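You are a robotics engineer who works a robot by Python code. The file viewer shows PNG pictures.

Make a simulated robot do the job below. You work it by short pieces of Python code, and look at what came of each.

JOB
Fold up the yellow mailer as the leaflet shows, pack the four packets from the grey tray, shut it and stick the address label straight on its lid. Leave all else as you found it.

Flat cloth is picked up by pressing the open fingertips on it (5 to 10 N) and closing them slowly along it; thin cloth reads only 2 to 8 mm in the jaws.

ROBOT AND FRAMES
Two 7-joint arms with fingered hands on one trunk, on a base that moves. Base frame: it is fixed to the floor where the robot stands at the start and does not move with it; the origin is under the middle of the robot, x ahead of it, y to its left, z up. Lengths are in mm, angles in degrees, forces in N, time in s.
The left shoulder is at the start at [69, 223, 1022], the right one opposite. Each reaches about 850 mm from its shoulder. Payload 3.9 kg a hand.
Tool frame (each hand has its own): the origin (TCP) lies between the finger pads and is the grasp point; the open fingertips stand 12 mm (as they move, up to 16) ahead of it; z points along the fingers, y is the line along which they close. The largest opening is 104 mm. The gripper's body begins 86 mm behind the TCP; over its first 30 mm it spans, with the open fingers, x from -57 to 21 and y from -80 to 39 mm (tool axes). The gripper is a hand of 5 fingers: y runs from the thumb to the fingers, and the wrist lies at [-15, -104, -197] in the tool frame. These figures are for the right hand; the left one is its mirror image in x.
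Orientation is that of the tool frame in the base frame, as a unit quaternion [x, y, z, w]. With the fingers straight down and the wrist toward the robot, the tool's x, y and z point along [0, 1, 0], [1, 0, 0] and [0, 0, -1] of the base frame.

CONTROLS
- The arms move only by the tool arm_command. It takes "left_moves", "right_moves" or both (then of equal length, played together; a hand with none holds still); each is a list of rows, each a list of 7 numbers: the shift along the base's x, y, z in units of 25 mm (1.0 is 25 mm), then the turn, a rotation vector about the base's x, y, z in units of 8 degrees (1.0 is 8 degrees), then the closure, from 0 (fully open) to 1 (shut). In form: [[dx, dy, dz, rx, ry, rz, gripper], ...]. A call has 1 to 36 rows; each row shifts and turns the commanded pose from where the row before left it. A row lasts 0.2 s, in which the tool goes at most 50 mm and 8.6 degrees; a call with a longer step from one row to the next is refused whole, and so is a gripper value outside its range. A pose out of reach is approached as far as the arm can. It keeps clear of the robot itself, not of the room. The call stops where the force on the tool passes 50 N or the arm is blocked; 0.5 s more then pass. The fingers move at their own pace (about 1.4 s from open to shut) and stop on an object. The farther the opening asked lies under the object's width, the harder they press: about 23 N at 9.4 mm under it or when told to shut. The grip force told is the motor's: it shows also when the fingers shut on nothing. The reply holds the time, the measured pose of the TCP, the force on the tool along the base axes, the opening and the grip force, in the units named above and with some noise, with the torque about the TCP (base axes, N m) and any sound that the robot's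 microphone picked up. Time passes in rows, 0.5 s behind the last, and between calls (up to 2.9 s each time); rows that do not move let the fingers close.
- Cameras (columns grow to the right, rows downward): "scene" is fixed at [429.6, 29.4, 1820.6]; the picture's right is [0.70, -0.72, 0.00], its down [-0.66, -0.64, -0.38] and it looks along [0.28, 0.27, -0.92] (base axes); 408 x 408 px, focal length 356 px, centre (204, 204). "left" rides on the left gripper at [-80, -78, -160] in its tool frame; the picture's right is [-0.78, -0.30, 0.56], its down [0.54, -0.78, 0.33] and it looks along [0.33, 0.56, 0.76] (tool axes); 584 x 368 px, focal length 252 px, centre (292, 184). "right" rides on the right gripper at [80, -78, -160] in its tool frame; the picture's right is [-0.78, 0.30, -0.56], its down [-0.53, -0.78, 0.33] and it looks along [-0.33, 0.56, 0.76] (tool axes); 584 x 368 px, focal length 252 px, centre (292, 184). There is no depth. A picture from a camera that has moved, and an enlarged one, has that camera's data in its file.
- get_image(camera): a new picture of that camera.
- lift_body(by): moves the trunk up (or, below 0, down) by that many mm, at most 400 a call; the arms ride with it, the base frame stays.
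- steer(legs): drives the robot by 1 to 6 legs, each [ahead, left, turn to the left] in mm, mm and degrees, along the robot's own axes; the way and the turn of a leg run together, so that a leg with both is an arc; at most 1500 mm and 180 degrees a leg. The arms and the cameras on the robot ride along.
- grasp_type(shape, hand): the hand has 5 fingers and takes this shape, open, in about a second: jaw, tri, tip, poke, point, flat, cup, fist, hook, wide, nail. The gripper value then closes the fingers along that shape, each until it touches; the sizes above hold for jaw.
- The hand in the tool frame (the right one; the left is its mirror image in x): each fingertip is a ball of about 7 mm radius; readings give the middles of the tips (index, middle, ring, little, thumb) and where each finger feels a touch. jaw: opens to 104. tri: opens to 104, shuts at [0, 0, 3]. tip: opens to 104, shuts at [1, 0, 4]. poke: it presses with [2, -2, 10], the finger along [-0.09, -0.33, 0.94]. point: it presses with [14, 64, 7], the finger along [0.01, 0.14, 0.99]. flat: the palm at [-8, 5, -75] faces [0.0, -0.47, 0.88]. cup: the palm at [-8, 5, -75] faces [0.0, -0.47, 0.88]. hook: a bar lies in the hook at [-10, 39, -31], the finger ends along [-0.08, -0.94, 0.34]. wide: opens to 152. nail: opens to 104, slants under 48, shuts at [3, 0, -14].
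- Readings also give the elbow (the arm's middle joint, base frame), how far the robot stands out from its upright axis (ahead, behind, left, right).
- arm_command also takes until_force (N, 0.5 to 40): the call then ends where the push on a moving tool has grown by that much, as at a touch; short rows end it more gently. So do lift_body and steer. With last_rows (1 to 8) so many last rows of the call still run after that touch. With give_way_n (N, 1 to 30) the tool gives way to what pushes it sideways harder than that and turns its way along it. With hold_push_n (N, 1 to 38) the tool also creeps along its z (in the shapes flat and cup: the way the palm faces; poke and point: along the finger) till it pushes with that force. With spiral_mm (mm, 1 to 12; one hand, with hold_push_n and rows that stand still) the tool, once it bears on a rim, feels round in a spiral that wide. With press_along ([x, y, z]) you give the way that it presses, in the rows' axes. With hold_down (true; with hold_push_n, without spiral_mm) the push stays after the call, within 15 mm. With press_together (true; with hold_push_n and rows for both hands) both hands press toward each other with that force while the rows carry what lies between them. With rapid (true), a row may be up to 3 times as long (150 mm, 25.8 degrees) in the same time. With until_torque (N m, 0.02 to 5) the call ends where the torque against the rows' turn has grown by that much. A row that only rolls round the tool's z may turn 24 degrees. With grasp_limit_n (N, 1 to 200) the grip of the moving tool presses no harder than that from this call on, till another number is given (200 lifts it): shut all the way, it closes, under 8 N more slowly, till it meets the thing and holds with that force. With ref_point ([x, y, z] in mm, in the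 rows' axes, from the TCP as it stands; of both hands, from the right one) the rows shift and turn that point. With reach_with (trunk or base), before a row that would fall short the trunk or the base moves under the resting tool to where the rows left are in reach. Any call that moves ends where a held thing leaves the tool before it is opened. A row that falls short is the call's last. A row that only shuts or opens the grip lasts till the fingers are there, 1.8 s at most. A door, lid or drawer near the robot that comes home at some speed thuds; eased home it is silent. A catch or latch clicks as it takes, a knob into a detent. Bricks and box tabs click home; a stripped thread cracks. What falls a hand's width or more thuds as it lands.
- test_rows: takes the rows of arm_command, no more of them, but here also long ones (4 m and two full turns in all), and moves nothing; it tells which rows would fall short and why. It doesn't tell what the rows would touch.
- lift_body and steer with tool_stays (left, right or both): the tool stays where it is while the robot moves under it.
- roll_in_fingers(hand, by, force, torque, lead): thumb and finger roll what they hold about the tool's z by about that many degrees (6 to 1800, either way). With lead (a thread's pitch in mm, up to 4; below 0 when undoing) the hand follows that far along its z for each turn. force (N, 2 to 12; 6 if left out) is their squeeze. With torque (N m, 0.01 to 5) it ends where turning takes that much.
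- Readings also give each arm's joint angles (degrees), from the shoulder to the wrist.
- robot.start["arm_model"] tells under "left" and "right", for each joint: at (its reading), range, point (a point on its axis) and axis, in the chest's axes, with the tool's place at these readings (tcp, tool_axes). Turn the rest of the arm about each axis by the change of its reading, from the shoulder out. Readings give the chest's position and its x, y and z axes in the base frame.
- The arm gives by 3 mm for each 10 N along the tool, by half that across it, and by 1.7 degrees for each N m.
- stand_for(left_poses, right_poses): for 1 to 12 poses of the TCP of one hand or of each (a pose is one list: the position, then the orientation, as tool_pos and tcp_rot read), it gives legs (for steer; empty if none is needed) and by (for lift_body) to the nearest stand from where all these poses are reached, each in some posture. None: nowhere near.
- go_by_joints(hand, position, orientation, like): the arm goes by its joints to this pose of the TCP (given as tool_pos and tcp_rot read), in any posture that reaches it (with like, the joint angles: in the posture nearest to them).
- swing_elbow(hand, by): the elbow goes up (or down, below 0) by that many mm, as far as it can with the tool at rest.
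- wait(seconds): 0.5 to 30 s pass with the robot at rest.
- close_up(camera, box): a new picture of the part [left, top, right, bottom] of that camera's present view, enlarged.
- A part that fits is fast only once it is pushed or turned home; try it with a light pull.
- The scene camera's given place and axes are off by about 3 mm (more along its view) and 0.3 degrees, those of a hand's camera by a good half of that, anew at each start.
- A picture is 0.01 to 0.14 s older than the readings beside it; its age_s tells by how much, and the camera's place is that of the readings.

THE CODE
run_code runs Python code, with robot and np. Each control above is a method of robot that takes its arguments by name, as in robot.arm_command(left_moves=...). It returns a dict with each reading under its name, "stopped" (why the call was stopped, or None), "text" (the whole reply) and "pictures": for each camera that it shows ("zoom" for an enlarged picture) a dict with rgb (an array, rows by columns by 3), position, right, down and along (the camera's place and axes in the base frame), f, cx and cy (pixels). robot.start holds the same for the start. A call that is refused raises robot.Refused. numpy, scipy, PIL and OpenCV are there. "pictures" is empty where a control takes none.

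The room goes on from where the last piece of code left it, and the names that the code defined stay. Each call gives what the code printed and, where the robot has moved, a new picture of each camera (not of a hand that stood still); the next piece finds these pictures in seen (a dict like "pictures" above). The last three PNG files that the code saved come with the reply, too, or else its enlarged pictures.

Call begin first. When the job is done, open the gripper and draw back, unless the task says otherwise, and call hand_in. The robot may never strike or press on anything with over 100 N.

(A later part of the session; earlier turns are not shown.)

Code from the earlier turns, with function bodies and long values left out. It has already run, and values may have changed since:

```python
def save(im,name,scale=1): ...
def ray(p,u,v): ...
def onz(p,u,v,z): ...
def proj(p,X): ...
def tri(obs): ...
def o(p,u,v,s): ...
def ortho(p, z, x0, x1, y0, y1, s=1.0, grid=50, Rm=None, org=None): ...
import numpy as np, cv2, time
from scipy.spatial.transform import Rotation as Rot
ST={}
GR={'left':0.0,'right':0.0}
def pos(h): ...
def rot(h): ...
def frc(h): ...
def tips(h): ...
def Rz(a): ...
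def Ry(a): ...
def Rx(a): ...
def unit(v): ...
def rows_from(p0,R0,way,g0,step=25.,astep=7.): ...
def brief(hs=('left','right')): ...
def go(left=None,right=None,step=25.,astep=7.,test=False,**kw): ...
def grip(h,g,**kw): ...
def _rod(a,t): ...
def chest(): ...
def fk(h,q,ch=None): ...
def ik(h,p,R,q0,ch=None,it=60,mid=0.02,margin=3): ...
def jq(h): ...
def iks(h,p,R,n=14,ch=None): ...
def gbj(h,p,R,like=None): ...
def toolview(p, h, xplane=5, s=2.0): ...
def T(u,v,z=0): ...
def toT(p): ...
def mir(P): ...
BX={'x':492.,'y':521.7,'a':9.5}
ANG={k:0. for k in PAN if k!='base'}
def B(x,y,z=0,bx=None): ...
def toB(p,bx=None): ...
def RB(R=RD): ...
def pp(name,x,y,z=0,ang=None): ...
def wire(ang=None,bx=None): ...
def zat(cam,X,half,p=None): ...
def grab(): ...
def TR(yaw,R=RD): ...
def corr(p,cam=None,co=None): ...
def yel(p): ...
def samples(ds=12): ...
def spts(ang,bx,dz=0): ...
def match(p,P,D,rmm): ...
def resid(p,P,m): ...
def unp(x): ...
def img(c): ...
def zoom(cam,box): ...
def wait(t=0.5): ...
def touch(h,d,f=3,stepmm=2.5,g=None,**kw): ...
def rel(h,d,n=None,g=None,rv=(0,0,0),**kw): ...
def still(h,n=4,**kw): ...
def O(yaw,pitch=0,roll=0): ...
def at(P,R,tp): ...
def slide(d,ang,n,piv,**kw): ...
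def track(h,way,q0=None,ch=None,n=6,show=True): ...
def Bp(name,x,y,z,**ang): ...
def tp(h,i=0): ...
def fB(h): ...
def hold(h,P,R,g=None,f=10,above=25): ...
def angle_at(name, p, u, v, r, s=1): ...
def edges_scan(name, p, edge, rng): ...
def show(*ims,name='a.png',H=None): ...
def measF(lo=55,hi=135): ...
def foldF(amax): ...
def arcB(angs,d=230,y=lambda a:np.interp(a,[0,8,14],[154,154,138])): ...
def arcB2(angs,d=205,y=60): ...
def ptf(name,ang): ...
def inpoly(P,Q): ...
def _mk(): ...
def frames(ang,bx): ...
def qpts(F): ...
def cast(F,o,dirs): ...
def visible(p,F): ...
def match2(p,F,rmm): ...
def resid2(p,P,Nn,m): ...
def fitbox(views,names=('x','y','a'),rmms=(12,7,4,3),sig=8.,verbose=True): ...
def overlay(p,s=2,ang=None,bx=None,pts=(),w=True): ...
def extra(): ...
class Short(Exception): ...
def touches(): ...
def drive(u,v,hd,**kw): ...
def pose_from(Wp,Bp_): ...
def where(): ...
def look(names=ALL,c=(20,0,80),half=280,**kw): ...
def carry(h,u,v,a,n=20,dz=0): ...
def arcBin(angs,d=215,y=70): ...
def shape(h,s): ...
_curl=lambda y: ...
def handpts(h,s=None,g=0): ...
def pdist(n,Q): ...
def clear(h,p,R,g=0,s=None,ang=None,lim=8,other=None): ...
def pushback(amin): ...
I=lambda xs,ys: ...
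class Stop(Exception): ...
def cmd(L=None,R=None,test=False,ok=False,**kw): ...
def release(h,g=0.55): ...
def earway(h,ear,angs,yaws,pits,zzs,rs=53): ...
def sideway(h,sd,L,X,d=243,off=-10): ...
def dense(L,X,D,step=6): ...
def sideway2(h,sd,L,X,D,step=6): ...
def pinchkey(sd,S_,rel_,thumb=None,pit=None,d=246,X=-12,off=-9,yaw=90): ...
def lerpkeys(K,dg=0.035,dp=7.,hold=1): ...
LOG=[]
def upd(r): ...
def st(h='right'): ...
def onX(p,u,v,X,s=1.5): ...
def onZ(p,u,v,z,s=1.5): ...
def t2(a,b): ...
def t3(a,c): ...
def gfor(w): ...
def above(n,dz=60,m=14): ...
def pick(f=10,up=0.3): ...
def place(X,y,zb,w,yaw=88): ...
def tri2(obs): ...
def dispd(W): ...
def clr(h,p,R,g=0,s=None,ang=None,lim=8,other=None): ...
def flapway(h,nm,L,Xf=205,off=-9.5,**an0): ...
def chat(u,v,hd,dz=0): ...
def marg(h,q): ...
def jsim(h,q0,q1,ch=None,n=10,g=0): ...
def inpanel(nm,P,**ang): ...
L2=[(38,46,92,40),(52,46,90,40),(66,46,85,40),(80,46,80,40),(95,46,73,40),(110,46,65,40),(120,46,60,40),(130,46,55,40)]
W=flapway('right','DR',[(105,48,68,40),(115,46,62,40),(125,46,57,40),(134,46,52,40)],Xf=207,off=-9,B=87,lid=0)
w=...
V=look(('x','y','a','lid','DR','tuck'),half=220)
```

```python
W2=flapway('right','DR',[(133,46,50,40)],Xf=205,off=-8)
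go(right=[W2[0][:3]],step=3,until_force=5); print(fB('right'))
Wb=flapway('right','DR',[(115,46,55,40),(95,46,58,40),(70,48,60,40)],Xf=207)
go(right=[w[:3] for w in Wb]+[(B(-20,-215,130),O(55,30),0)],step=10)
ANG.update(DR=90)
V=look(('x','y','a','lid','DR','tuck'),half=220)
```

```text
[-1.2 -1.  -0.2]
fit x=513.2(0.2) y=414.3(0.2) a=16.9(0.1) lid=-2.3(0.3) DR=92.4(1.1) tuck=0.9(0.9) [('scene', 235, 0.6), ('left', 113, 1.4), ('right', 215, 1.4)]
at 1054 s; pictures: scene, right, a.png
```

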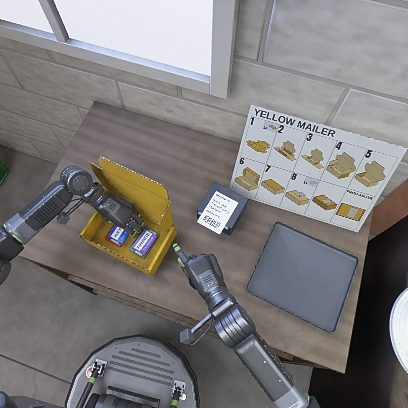

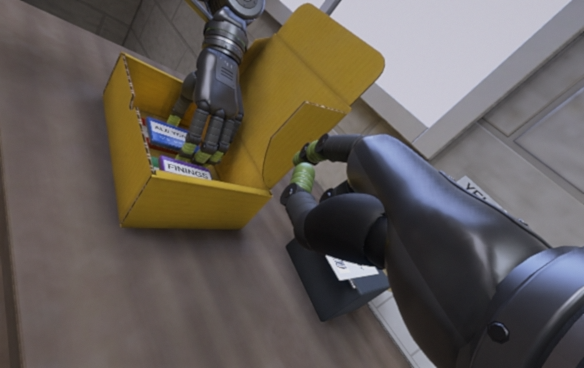

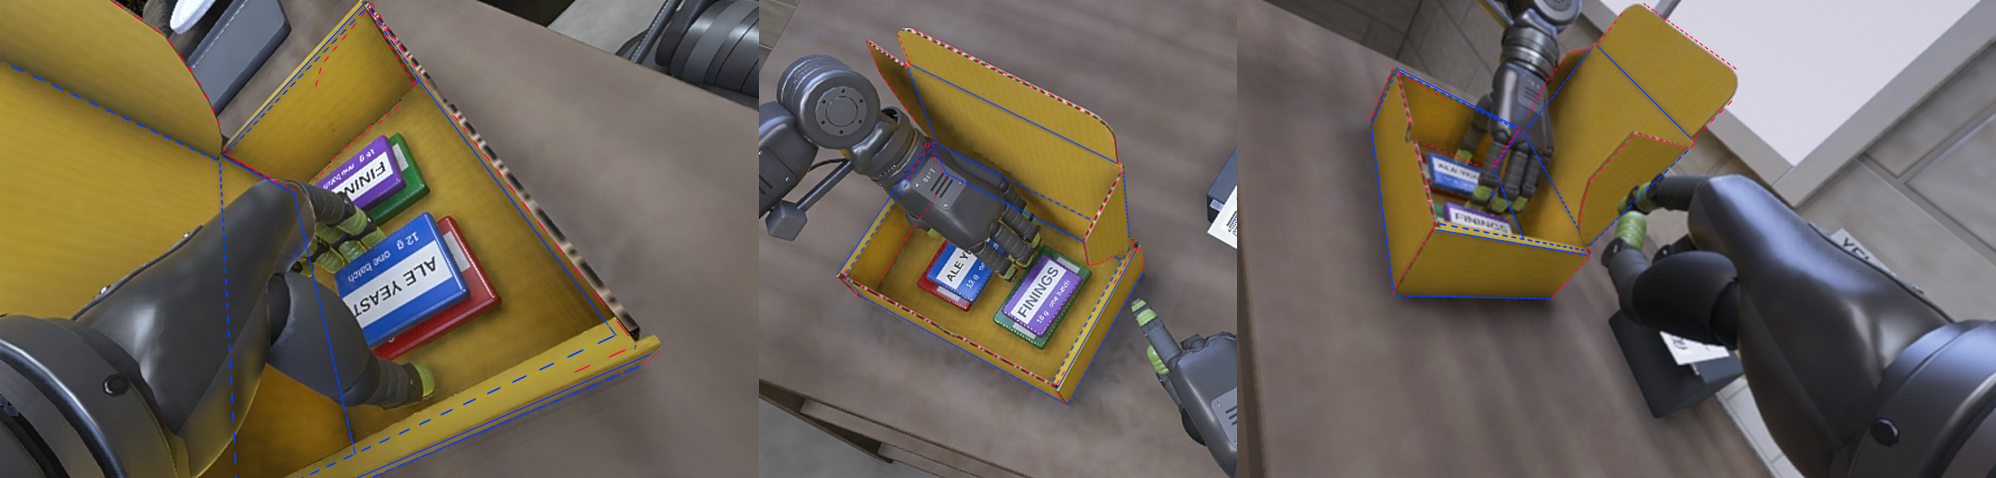

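```python
rel('left',[0,0,30],n=4); go(left=[(B(0,44,120),O(-90,0.8),None),(B(-50,190,190),O(-70,10),None)],right=[(B(-60,-220,170),O(50,10),None)],step=20)
ANG.update(B=85,lid=0,DL=-15)
TP={'left':np.array([-14,62.9,0.7]),'right':np.array([14,62.9,0.7])}
def flapway(h,nm,L,Xf=205,off=-9.5,**an0):
    s=1 if nm[1]=='L' else -1; t=TP[h]; W=[]
    for a,r,yaw,pit in L:
        an={nm:a,**an0}; R=O(-s*yaw,pit); W.append((at(Bp(nm,Xf,s*(105.5+r),off,**an),R,t),R,0,an))
    return W
WL=flapway('left','DL',[(-33,48,95,40),(134,46,52,40)],B=85,lid=0)
HR=(at(B(28,-3,9),O(45,0),[0,58,2]),O(45,0),0)
print(toB(HR[0]),clr('right',*HR,s='tip',lim=15))
for (u,v,hd) in [(-345,-110,-20),(-345,-160,-20),(-345,-160,-28),(-345,-200,-25),(-345,-200,-15),(-345,-60,-20),(-345,-110,-10)]:
    ch=chat(u,v,hd); 
    ql,e,a_=ik('left',WL[0][0],WL[0][1],[55,22,-15,50,100,-87,-85],ch)
    ql2,e2,a2=ik('left',WL[1][0],WL[1][1],[23,34,-31,115,42,-31,-2],ch)
    qr,e3,a3=ik('right',HR[0],HR[1],[61,40,-55,90,90,-70,-30],ch)
    print((u,v,hd),ql.round(),round(e+a_),ql2.round(),round(e2+a2),qr.round(),round(e3+a3))
```

```text
[-13. -44.  11.] base/thumb3:0 base/index3:0 table/thumb3:3 F/thumb3:10 F/thumb2:12 base/index2:14
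(-345, -110, -20) [  88.   14.    1.    5.   76.  -91. -117.] 152 [ 33.  38. -38. 105.  48. -25.  -1.] 0 [ 59.  31. -59.  84.  68. -60. -16.] 0
(-345, -160, -20) [ 67.  20.  -6.  22.  90. -96. -98.] 20 [ 31.  48. -38. 108.  58. -20.  -6.] 0 [ 60.  27. -63.  87.  63. -59.  -7.] 0
(-345, -160, -28) [  66.   27.    2.   19.   87. -100. -100.] 0 [ 17.  56. -26. 114.  49. -16.   6.] 0 [ 63.  16. -66.  77.  65. -60. -14.] 0
(-345, -200, -25) [  71.   27.    5.   10.   80. -102. -105.] 5 [ 23.  64. -36. 112.  59.  -8.   2.] 0 [ 62.  17. -67.  82.  60. -59.  -5.] 0
(-345, -200, -15) [  97.   13.  -14.    5.   83.  -99. -128.] 251 [ 33.  48. -40. 105.  76. -20. -23.] 0 [ 58.  30. -64.  93.  57. -59.   2.] 0
(-345, -60, -20) [  89.    8.  -11.    5.   89.  -89. -117.] 174 [ 37.  30. -41. 101.  40. -28.   4.] 0 [ 58.  33. -55.  79.  72. -61. -25.] 0
(-345, -110, -10) [ 107.   -0.   -8.    5.   83.  -91. -133.] 400 [ 43.  29. -49.  96.  56. -25.  -9.] 0 [ 52.  45. -54.  94.  67. -57.  -9.] 0
at 1059 s; pictures: scene, right, left
```

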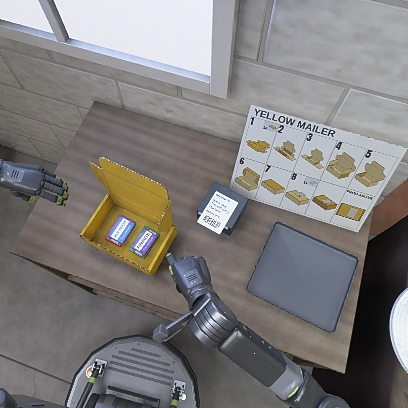

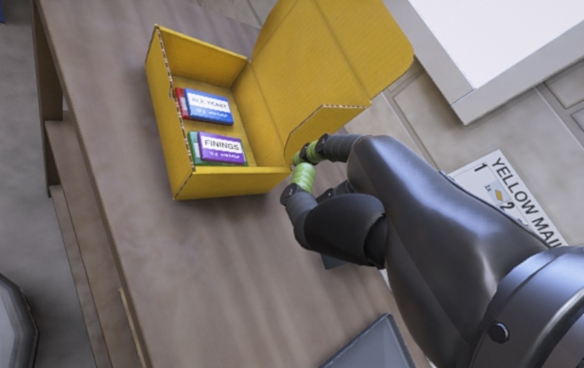

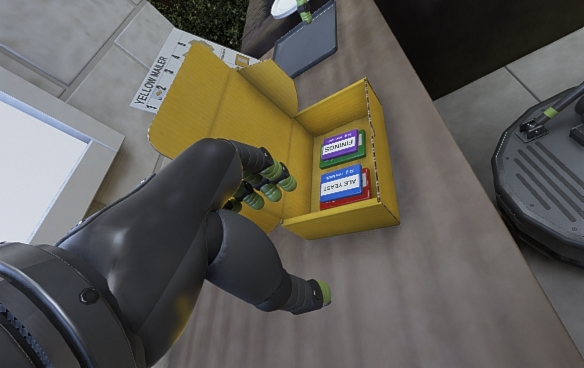

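```python
LL=[(-42,48,80,40),(-25,48,80,40),(-5,48,82,40),(15,48,85,40),(35,48,88,40)]
WL=flapway('left','DL',LL,B=85,lid=0)
for w in WL: print(toB(w[0]).round(),w[3],clr('left',w[0],w[1],0,s='point',ang={'B':85,'lid':0,'DL':-15},lim=12),'|',clr('left',w[0],w[1],0,s='point',ang=w[3]))
for (u,v,hd) in [(-345,-160,-20),(-350,-170,-24),(-345,-200,-20),(-345,-230,-20)]:
    ch=chat(u,v,hd); 
    print((u,v,hd),[ (ik('left',w[0],w[1],[55,22,-15,50,100,-87,-85],ch)[0].round().tolist()) for w in WL[::2]])
import re
so=np.array([eval(re.search(r'stands out: (\[.*?\])',t).group(1)) for t in LOG if 'stands out' in t]); print(so.min(0), robot.start.get('stands out'))
sc=img('scene'); x,y,h=ST['robot x, y, heading']
im=overlay(sc,2,w=False,pts=[np.array([x,y,zz])+Rz(a_).apply([300,0,0]) for a_ in range(0,360,10) for zz in (250,)]); save(im,'b1.png')
```

```text
[130. 185.  87.] {'DL': -42, 'B': 85, 'lid': 0} DL/thumb3:6 DL/index1:8 DL/index2:9 | DL/index2:-7 DL/index3:-6 DL/index1:5
[120. 195.  88.] {'DL': -25, 'B': 85, 'lid': 0} DL/index2:0 DL/index1:2 DL/index3:5 DL/thumb3:10 | DL/index2:-9 DL/index3:-4 DL/index1:3
[106. 203.  89.] {'DL': -5, 'B': 85, 'lid': 0} DL/index2:-8 DL/index3:-8 DL/index1:8 | DL/index2:-4 DL/index3:-1 DL/index1:6
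[ 92. 204.  90.] {'DL': 15, 'B': 85, 'lid': 0} DL/index3:7 DL/index2:9 | DL/index3:0 DL/index2:1
[ 78. 199.  92.] {'DL': 35, 'B': 85, 'lid': 0}  | DL/index3:0 DL/index2:4
(-345, -160, -20) [[53.0, 22.0, -6.0, 47.0, 95.0, -81.0, -83.0], [48.0, 26.0, -7.0, 53.0, 99.0, -83.0, -81.0], [47.0, 28.0, -9.0, 57.0, 103.0, -86.0, -81.0]]
(-350, -170, -24) [[48.0, 27.0, -2.0, 51.0, 97.0, -82.0, -81.0], [44.0, 30.0, -2.0, 57.0, 100.0, -84.0, -80.0], [43.0, 32.0, -5.0, 60.0, 105.0, -87.0, -80.0]]
(-345, -200, -20) [[52.0, 26.0, -4.0, 46.0, 97.0, -85.0, -84.0], [48.0, 29.0, -4.0, 52.0, 101.0, -86.0, -82.0], [46.0, 31.0, -7.0, 56.0, 105.0, -90.0, -82.0]]
(-345, -230, -20) [[52.0, 28.0, -2.0, 45.0, 97.0, -88.0, -86.0], [47.0, 31.0, -3.0, 50.0, 102.0, -89.0, -84.0], [46.0, 33.0, -6.0, 54.0, 106.0, -93.0, -84.0]]
[507. 397. 396. 317.] [513.0, 432.0, 610.0, 354.0]
at 1059 s; pictures: b1.png
```

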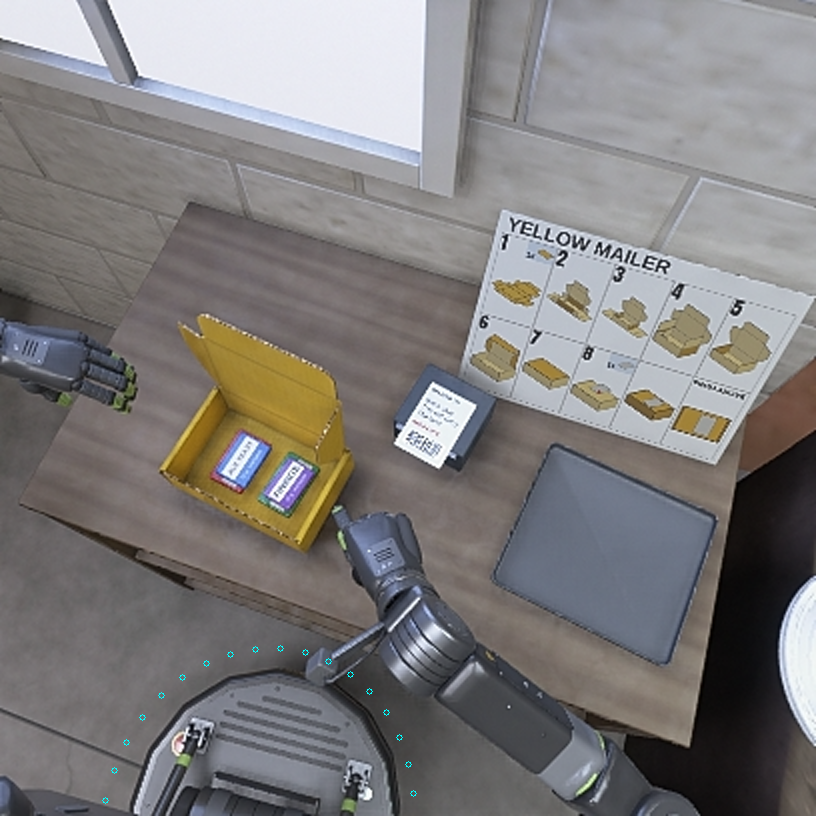

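```python
go(left=[(B(-40,230,180),O(-70,15),None)],right=[(B(-50,-210,190),O(48,5),None)])
drive(-345,-210,-20,tool_stays='both'); brief()
shape('left','point'); shape('right','tip'); print(ST['right_fingertips'],ST['left_fingertips'])
V=look(('x','y','a','B','lid','DR','DL','tuck'),half=220)
```

```text
robot at [-346.7 -204.3] -19.7
left p [407.7 621.5 941.1] F [-0.3  0.4 -0.6] T [-0.02, 0.0, -0.01] w 76.0 gf 0.0 J [ 44  76 -33 113 109 -55 -34]
right p [525.3 199.9 952.4] F [-0.1  0.4  0.5] T [-0.02, 0.0, 0.02] w 95.7 gf 0.1 J [ 64  44 -40 100  83 -78 -16]
[[-0.2, 59.4, 2.3], [-9.3, -4.5, -46.9], [-25.2, -7.2, -55.4], [-36.2, -8.1, -62.1], [0.1, -60.4, 1.2]] [[-13.6, 63.2, -0.1], [9.1, -6.8, -57.3], [24.1, -10.2, -61.4], [37.0, -10.3, -67.3], [-18.5, 30.5, -26.6]]
fit x=513.3(0.2) y=414.9(0.2) a=17.1(0.1) B=86.9(0.6) lid=-2.1(1.0) DR=92.3(0.7) DL=-16.3(0.9) tuck=1.2(1.0) [('scene', 255, 0.7), ('left', 206, 1.0), ('right', 226, 1.1)]
at 1072 s; pictures: scene, right, left, a.png
```

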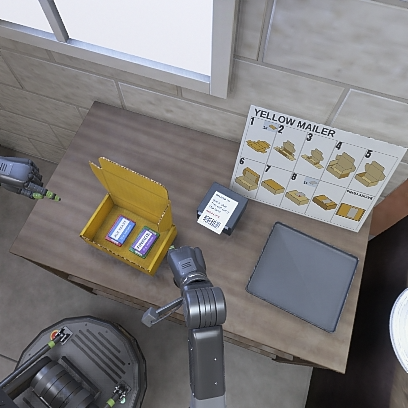

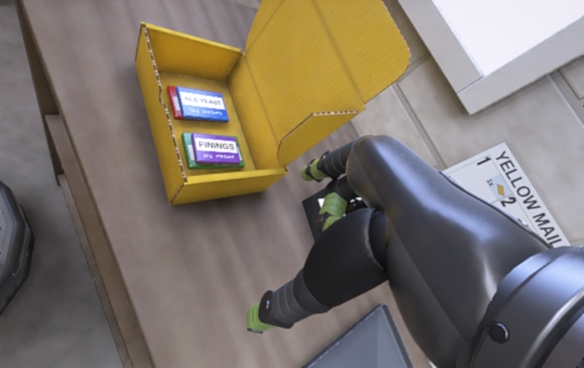

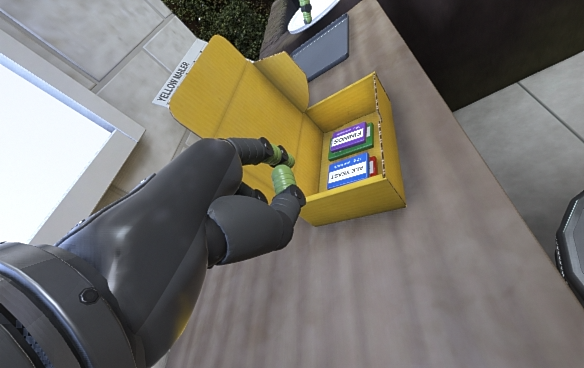

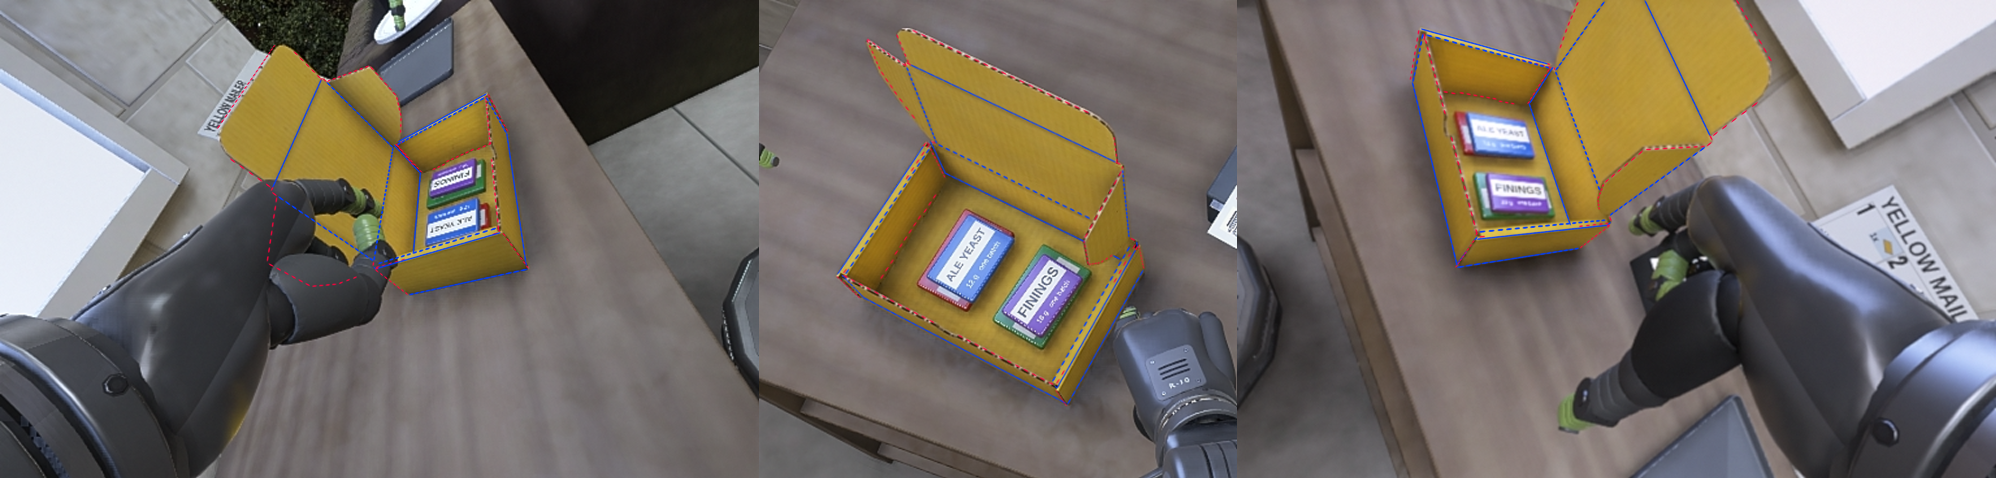

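```python
def chk(h,way,n=5,lim=8,s=None,ang=None,other=None):
    p0,R0,g0=pos(h),rot(h),GR[h]
    for w in way:
        p1=p0 if w[0] is None else np.array(w[0]);R1=w[1] or R0;g1=g0 if w[2] is None else w[2];rv=(R1*R0.inv()).as_rotvec()
        o=[clr(h,p0+(p1-p0)*t,Rot.from_rotvec(rv*t)*R0,g0+(g1-g0)*t,s,ang,lim,other) for t in np.arange(1,n+1)/n]
        print(' ',h,toB(p1).round(),[x for x in o if x][-3:]); p0,R0,g0=p1,R1,g1
HR=(at(B(30,-3.5,9),O(46,0.4),[0,59.4,2.3]),O(46,0.4),0)
wr=[(B(-80,-90,170),O(46,0),0),(HR[0]+[0,0,110],HR[1],0),(HR[0]+[0,0,25],HR[1],0)]
chk('right',wr)
WL=flapway('left','DL',[(-48,50,80,40),(-25,48,80,40),(-5,48,82,40)],B=85,lid=0)
wl=[(B(60,285,140),O(-75,35),0),(WL[0][0]+Rz(BX['a']).apply([0,55,10]),WL[0][1],0),WL[0][:3]]
chk('left',wl,lim=10)
track('left',wl);track('right',wr);
```

```text
right [-80. -90. 170.] []
  right [-11. -46. 121.] []
  right [-11. -46.  36.] []
  left [ 60. 285. 140.] []
  left [134. 237.  96.] []
  left [134. 182.  86.] ['DL/thumb3:9']
   ([35, 45, 0, 74, 108, -82, -68], np.float64(0.0), 923)
   ([56, 30, -2, 37, 97, -91, -88], np.float64(0.0), 952)
   ([53, 25, -3, 44, 95, -86, -85], np.float64(0.0), 930)
   ([79, 39, -67, 110, 76, -70, 11], np.float64(0.0), 1048)
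   ([76, 26, -69, 93, 70, -65, 5], np.float64(0.0), 1020)
   ([65, 24, -68, 89, 62, -60, 0], np.float64(0.0), 964)
at 1072 s; pictures: none, as the robot has not moved
```

```python
go(left=wl,right=wr[:2],step=18); st('left')
hold('right',*HR,f=20,above=22); st('right')
```

```text
F [0.6 0.5 0.3] w 0.0 gf 0.0 tips [[129.5, 134.4, 126.8], [136.2, 227.3, 125.5], [150.1, 235.1, 126.4], [117.4, 175.0, 126.0]]
right p [518.3 368.4 770.2] F [-2.7 -1.9 20.5] T [-0.59, 0.36, -0.03] w 97.4 gf 0.1 J [ 56  21 -58  87  56 -63  -6]
F [-3.1 -1.  20.5] w 97.4 gf 0.1 tips [[31.5, -3.2, 5.7], [-5.4, -55.7, 55.1], [4.2, -68.7, 63.6], [-50.9, -88.9, 7.9]]
at 1083 s; pictures: scene, right, left
```

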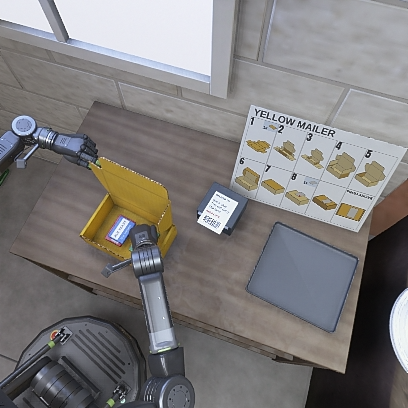

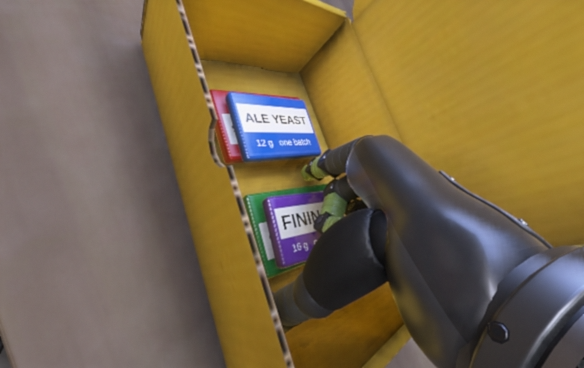

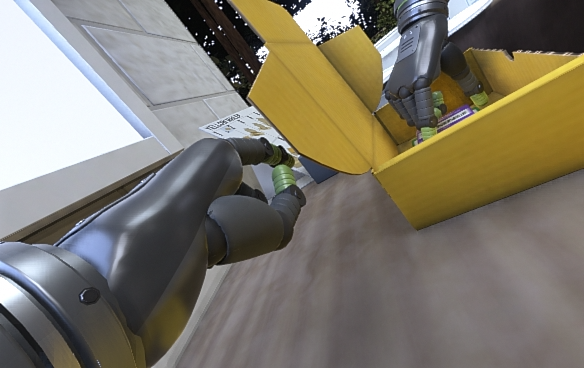

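```python
WL=flapway('left','DL',[(-25,48,80,40),(-5,48,82,40)],Xf=203,B=85,lid=0)+flapway('left','DL',[(5,47,85,40)],Xf=203,B=90,lid=0)+flapway('left','DL',[(20,46,87,40),(38,46,88,40)],Xf=203,B=90,lid=4)
for w in WL:
    r_=go(left=[w[:3]],step=5,until_force=6); print(w[3],fB('left'),fB('right'),r_['stopped'])
    if r_['stopped']: break
ANG.update(DL=33,B=90,lid=6)
V=look(('x','y','a','lid','DL','DR','tuck'),half=220); print(inpanel('DL',tips('left')[0]))
```

```text
{'DL': -25, 'B': 85, 'lid': 0} [-0.8  0.2  0.5] [-0.2  1.6 20.1] None
{'DL': -5, 'B': 85, 'lid': 0} [0.8 0.4 0.7] [-0.4  0.2 21.3] None
{'DL': 5, 'B': 90, 'lid': 0} [ 1.1 -0.9  1. ] [ 0.9  0.1 21.1] None
{'DL': 20, 'B': 90, 'lid': 4} [2.3 0.6 0.1] [-1.7 -0.  19.6] None
{'DL': 38, 'B': 90, 'lid': 4} [ 1.8  0.2 -1. ] [-1.7 -0.4 20.4] None
fit x=513.1(0.2) y=414.5(0.3) a=17.2(0.1) lid=8.2(0.3) DL=30.9(0.7) DR=92.2(3.1) tuck=-0.5(0.9) [('scene', 152, 0.6), ('left', 142, 1.1), ('right', 79, 0.9)]
[204.  150.5  -9.5]
at 1092 s; pictures: scene, right, left, a.png
```

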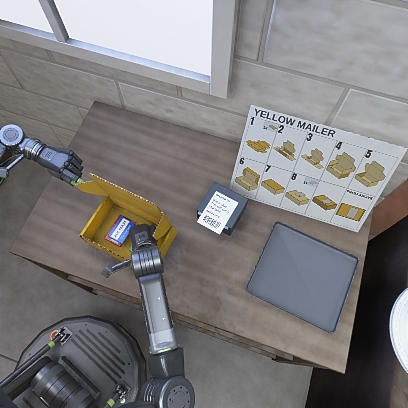

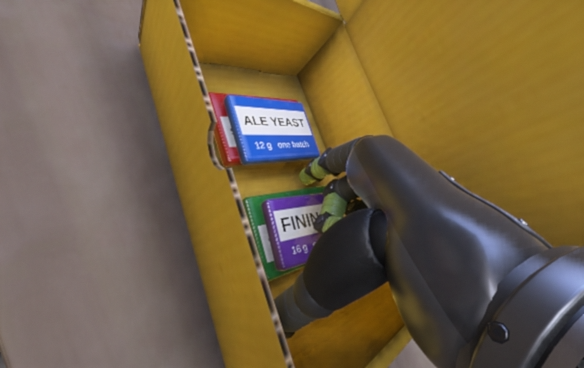

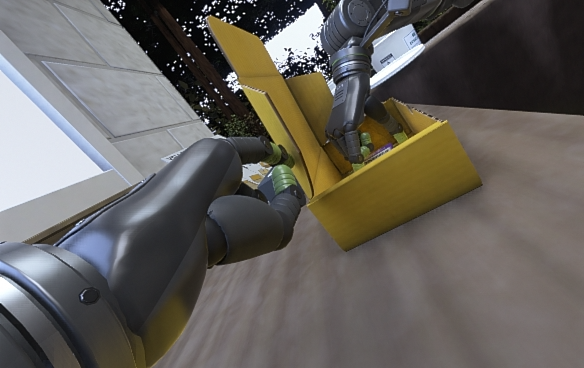

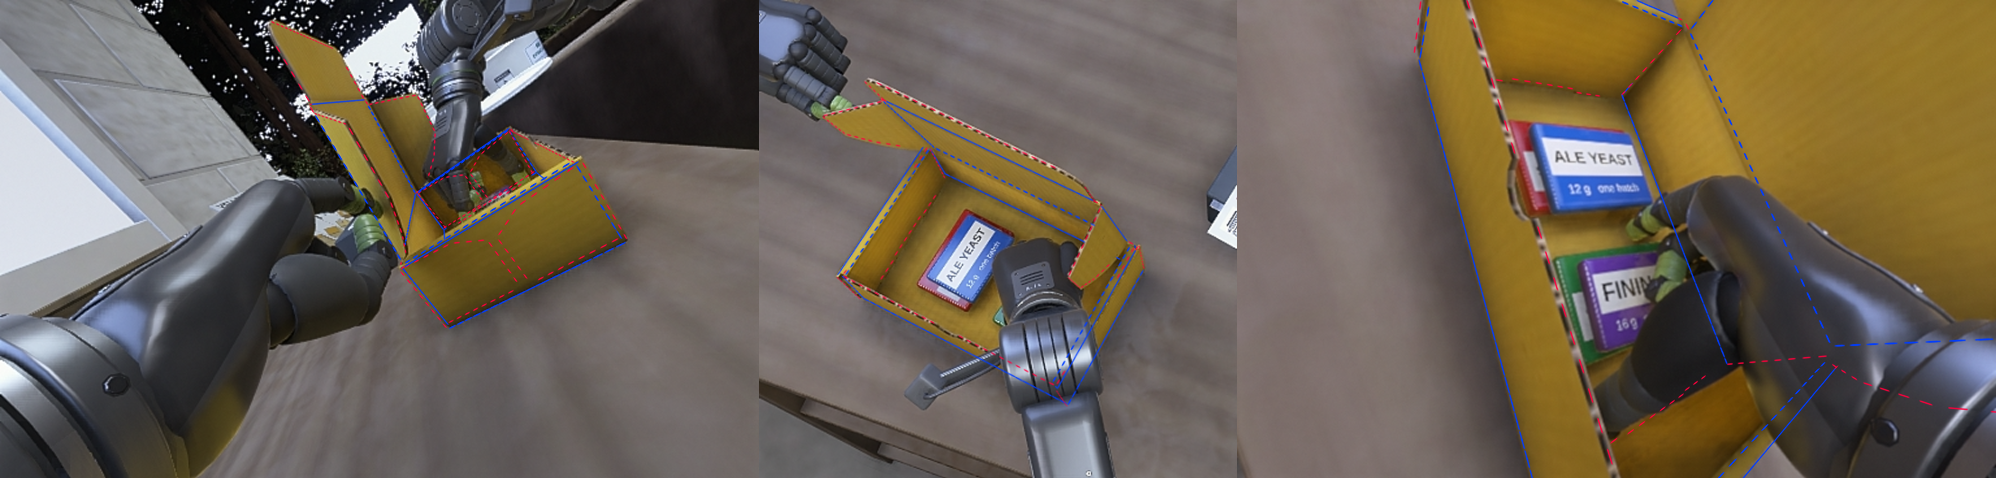

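```python
WL=[]
for a_,yaw,Bb,ld in [(52,88,90,7),(66,85,90,6),(80,80,90,4),(95,73,90,1),(105,68,88,0),(115,62,87,0),(125,57,86,-1),(131,52,86,-1)]:
    WL+=flapway('left','DL',[(a_,46,yaw,40)],Xf=205,off=-9,B=Bb,lid=ld)
for w in WL: print(clr('left',w[0],w[1],0,ang=w[3],lim=10))
for w in WL:
    r_=go(left=[w[:3]],step=5,until_force=6); print(w[3],fB('left'),fB('right'),r_['stopped'])
    if r_['stopped']: break
ANG.update(w[3])
V=look(('x','y','a','lid','DL','DR','tuck'),half=220); print(inpanel('DL',tips('left')[0]))
```

```text
DL/index3:-1 DL/index2:7
DL/index3:-1 DL/index2:7
DL/index3:-1 DL/index2:7
DL/index3:-1 DL/index2:7
DL/index3:-1 DL/index2:7
DL/index3:-1 DL/index2:7
DL/index3:-1 DL/index2:7
DL/index3:-1 DL/index2:7
{'DL': 52, 'B': 90, 'lid': 7} [ 1.8  0.2 -0.1] [-2.1 -0.8 21.4] None
{'DL': 66, 'B': 90, 'lid': 6} [ 1.4  2.7 -0.7] [-0.6 -1.6 19.1] None
{'DL': 80, 'B': 90, 'lid': 4} [0.7 1.6 1.3] [ 0.8  0.7 19.4] None
{'DL': 95, 'B': 90, 'lid': 1} [0.1 2.6 0.2] [-1.3  0.2 19.1] None
{'DL': 105, 'B': 88, 'lid': 0} [-0.5  2.   0.1] [ 0.2  0.4 18.8] None
{'DL': 115, 'B': 87, 'lid': 0} [-1.1  1.8 -0.4] [-0.1 -0.9 19.7] None
{'DL': 125, 'B': 86, 'lid': -1} [-1.2  3.   0.5] [-0.1 -2.  19.8] None
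{'DL': 131, 'B': 86, 'lid': -1} [-1.4  2.6 -0.1] [-0.3 -1.8 19.3] None
fit x=513.2(0.2) y=414.8(0.2) a=17.2(0.1) lid=-0.0(0.3) DL=135.2(1.3) DR=90.2(1.1) tuck=1.1(0.9) [('scene', 194, 0.7), ('left', 205, 1.0), ('right', 88, 1.0)]
[204.5 150.6 -13.6]
at 1105 s; pictures: scene, left, a.png
```

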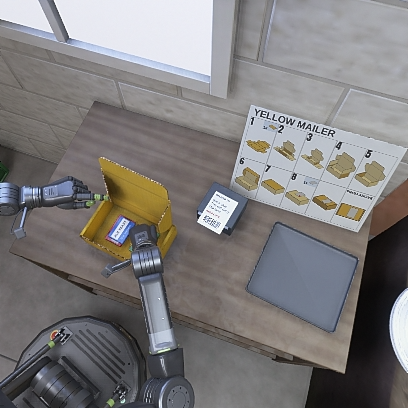

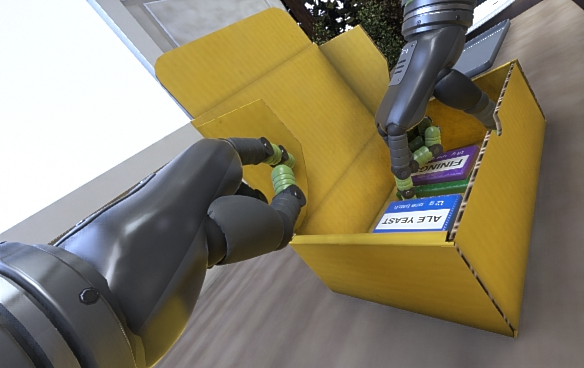

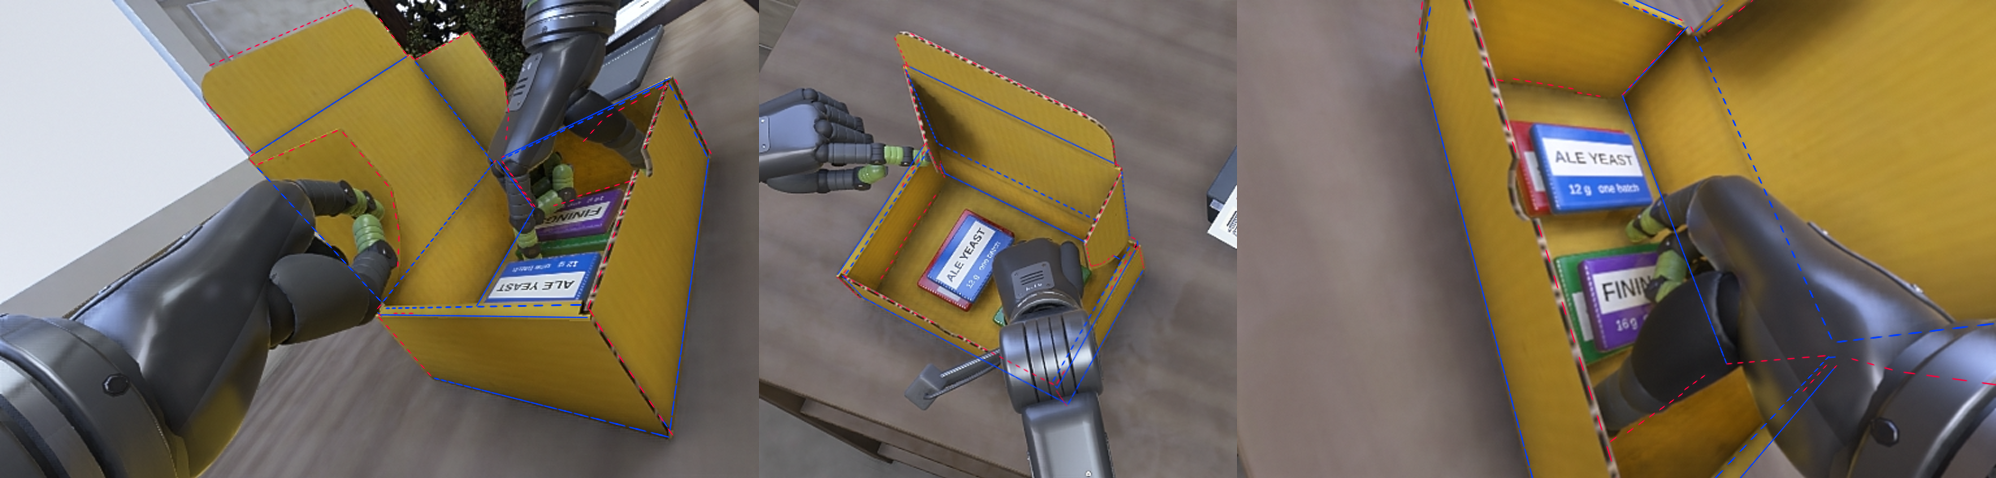

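```python
Wb=flapway('left','DL',[(115,46,55,40),(95,46,58,40),(70,48,60,40)],Xf=205)
go(left=[w[:3] for w in Wb]+[(B(-20,215,150),O(-55,30),0)],step=10)
ANG.update(DL=90)
V=look(('x','y','a','lid','DL','DR','tuck'),half=220)
```

```text
fit x=513.2(0.2) y=413.9(0.2) a=17.1(0.1) lid=1.6(0.3) DL=100.1(1.0) DR=90.6(1.2) tuck=-1.2(0.9) [('scene', 196, 0.7), ('left', 201, 1.1), ('right', 84, 1.0)]
at 1111 s; pictures: scene, left, a.png
```

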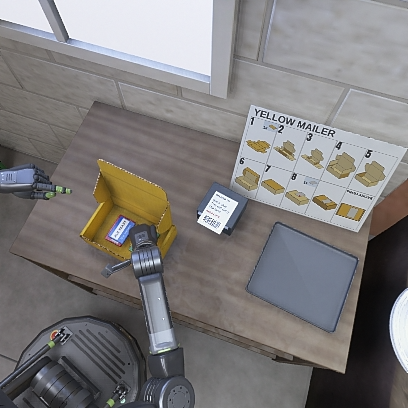

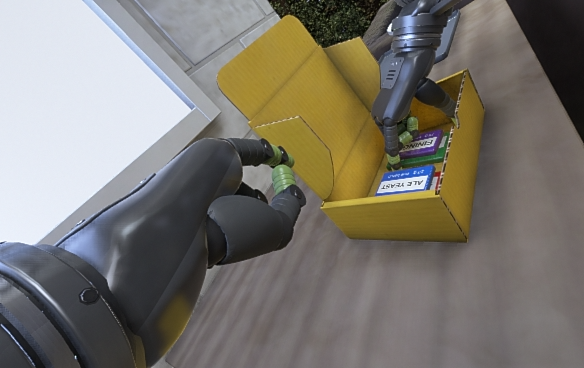

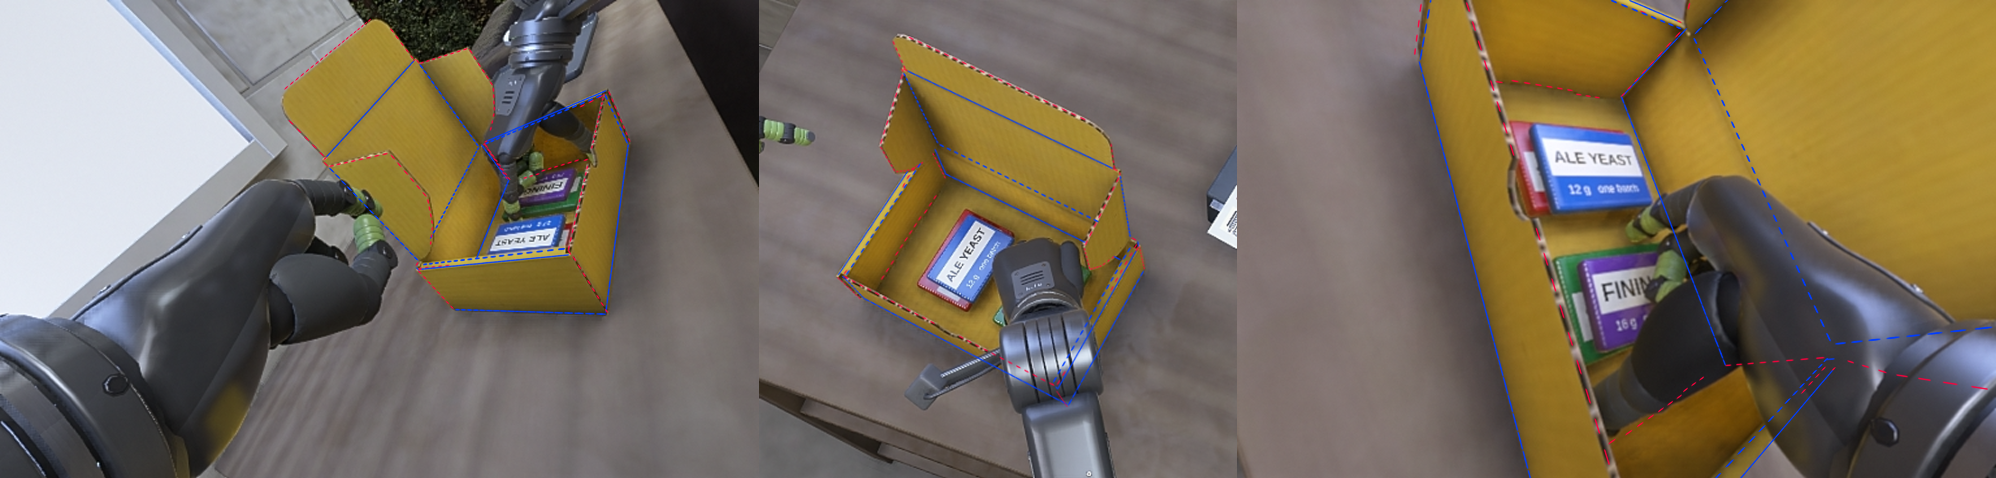

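```python
rel('right',[0,0,30],n=4)
RH=O(0,0,25); gH=0.15
HW=(at(B(0,-116,82),RH,[0,0,2.5]),RH,gH)
wr=[(HR[0]+[0,0,105],HR[1],0),(B(-70,-100,140),O(30,0,10),gH),(B(-60,-160,135),O(5,0,25),gH),(B(0,-145,120),RH,gH),(HW[0]+Rz(BX['a']).apply([0,-3,14]),RH,gH)]
chk('right',wr,lim=10); print(clr('right',*HW)); track('right',wr)
go(right=wr,step=15); st('right')
q=zat('right',B(0,-112,73),70); save(overlay(q,1.6),'b1.png')
```

```text
right [-11. -45. 116.] []
  right [ -70. -100.  140.] ['DR/little1:7 DR/little2:9']
  right [ -60. -160.  135.] []
  right [  -0. -145.  120.] []
  right [  -0. -120.   98.] ['DR/index3:10', 'DR/index3:5 DR/index2:9']
MR/thumb3:2 SR/thumb3:2 MR/index3:2 SR/index3:2 DR/index3:3 IR/thumb3:3
   ([74, 25, -67, 93, 68, -66, 4], np.float64(0.0), 1009)
   ([73, 41, -66, 109, 72, -66, 25], np.float64(0.0), 1024)
   ([64, 51, -58, 110, 69, -59, 45], np.float64(0.0), 1007)
   ([65, 41, -59, 99, 62, -60, 48], np.float64(0.0), 991)
   ([62, 38, -59, 99, 57, -60, 50], np.float64(0.0), 975)
F [ 0.2 -0.8 -0.3] w 87.8 gf 0.1 tips [[53.4, -119.7, 93.0], [-3.1, -149.2, 135.2], [-5.9, -167.2, 136.2], [-50.4, -119.5, 94.1]]
at 1120 s; pictures: scene, right, b1.png
```

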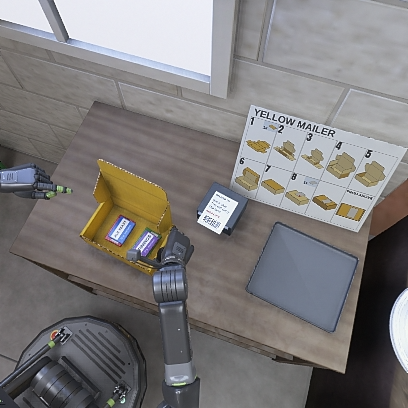

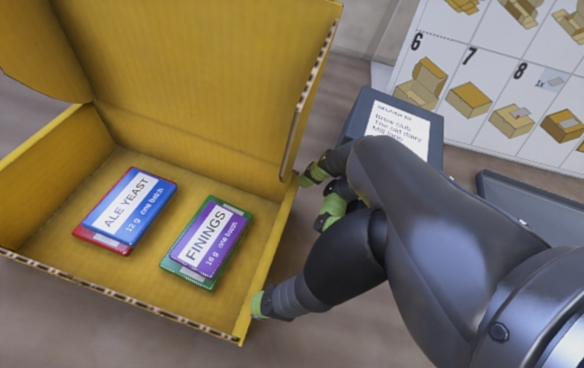

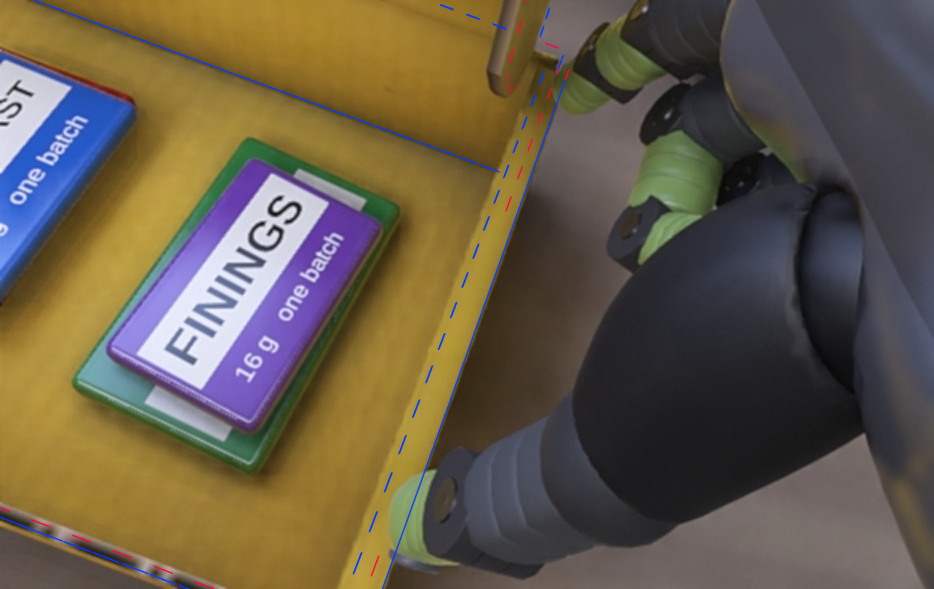

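```python
HW=(at(B(-2,-114.5,81),RH,[0,0,2.5]),RH,gH)
hold('right',*HW,f=12,above=10); st('right')
shape('left','jaw')
V=look(('x','y','a','lid','DL','DR','tuck'),half=220)
def thumbtip(g): return np.array([0,-(7.3+52*(1-g)),3.])
P0,R0_,N0=handpts('left','jaw',0)
def tuck_contact(p,R,g,an={}):
    P,Rr,N=handpts('left','jaw',g);W=R.apply(P)+p;res=None
    fing=np.array([n[:3] in('ind','mid','rin','lit') for n in N])
    for th in np.arange(110,-10,-1.):
        Rm,t=frames({**ANG,**an,'tuck':th},BX)['tuck']; d=pdist('tuck',(W-t)@Rm)-Rr
        if d[fing].min()<0: 
            i=np.where(fing)[0][d[fing].argmin()]; return th,N[i],((W[i]-t)@Rm).round(),round(d[~fing].min())
    return None
for pit in (40,50,60,70,80,90,100):
    for g in (0.1,0.3,0.45,0.6):
        R=O(0,pit); p=at(Bp('lid',273,40,9.5),R,thumbtip(g)); print(pit,g,tuck_contact(p,R,g),clr('left',p,R,g,ang={'tuck':45},lim=0))
```

```text
right p [545.2 302.2 844.8] F [-0.6 -2.6 11.7] T [-0.03, 0.15, 0.04] w 90.6 gf 11.6 J [ 50  30 -43  99  50 -68  42]
F [-1.3 -2.3 11.7] w 90.6 gf 11.6 tips [[45.0, -112.5, 77.7], [-5.0, -147.7, 129.5], [-8.0, -165.3, 128.2], [-50.8, -113.8, 79.7]]
fit x=512.9(0.2) y=414.3(0.2) a=17.3(0.1) lid=1.4(0.2) DL=100.5(1.0) DR=89.6(1.2) tuck=-0.6(0.9) [('scene', 195, 0.8), ('left', 246, 1.1), ('right', 75, 1.2)]
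40 0.1 None tuck/thenar:-15 tuck/thumb2:-7
40 0.3 None tuck/thenar:-11
40 0.45 (np.float64(5.0), np.str_('index1'), array([364.,  34.,  -7.]), 10) tuck/thenar:-5
40 0.6 (np.float64(19.0), np.str_('little1'), array([363.,  84.,  -8.]), 4) 
50 0.1 None tuck/thenar:-6
50 0.3 (np.float64(1.0), np.str_('index1'), array([365.,  34.,  -5.]), 11) 
50 0.45 (np.float64(15.0), np.str_('index1'), array([361.,  34., -10.]), 11) 
50 0.6 (np.float64(28.0), np.str_('little1'), array([360.,  84.,  -9.]), 7) 
60 0.1 None 
60 0.3 (np.float64(10.0), np.str_('index1'), array([364.,  34.,  -8.]), 11) 
60 0.45 (np.float64(26.0), np.str_('index1'), array([363.,  34.,  -8.]), 11) 
60 0.6 (np.float64(38.0), np.str_('little1'), array([363.,  84.,  -8.]), 10) 
70 0.1 None 
70 0.3 (np.float64(19.0), np.str_('index1'), array([366.,  34.,  -4.]), 11) 
70 0.45 (np.float64(34.0), np.str_('index1'), array([361.,  34.,  -9.]), 11) 
70 0.6 (np.float64(46.0), np.str_('little1'), array([361.,  84.,  -9.]), 11) tuck/little1:-2 tuck/index1:-1 tuck/little2:-1
80 0.1 None 
80 0.3 (np.float64(26.0), np.str_('index2'), array([365.,  34.,  -5.]), 11) 
80 0.45 (np.float64(44.0), np.str_('index1'), array([364.,  34.,  -8.]), 11) 
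80 0.6 (np.float64(55.0), np.str_('index1'), array([363.,  34.,  -8.]), 11) tuck/index1:-10 tuck/little2:-10 tuck/index2:-5 tuck/little3:-3 tuck/ring1:-2 tuck/ring2:-1
90 0.1 None 
90 0.3 (np.float64(31.0), np.str_('index2'), array([366.,  34.,  -4.]), 11) 
90 0.45 (np.float64(51.0), np.str_('index1'), array([362.,  34.,  -8.]), 11) tuck/index1:-5 tuck/index2:-4 tuck/little2:-3 tuck/little3:-2
90 0.6 (np.float64(63.0), np.str_('index1'), array([360.,  34.,  -9.]), 11) tuck/index2:-9 tuck/ring2:-9 tuck/middle2:-5 tuck/little2:-5 tuck/little3:-4 tuck/index1:-4
100 0.1 None 
100 0.3 (np.float64(34.0), np.str_('index2'), array([367.,  34.,  -1.]), 11) F/wrist:-5
100 0.45 (np.float64(58.0), np.str_('index1'), array([366.,  34.,  -4.]), 11) F/wrist:-10 tuck/index2:-9 tuck/little3:-6 tuck/ring2:-3 tuck/ring3:-2 tuck/index3:-1
100 0.6 (np.float64(71.0), np.str_('index1'), array([364.,  34.,  -7.]), 11) F/wrist:-15 tuck/index2:-9 tuck/index3:-8 tuck/ring2:-8 tuck/middle2:-8 tuck/ring3:-7
at 1127 s; pictures: scene, right, left, a.png
```

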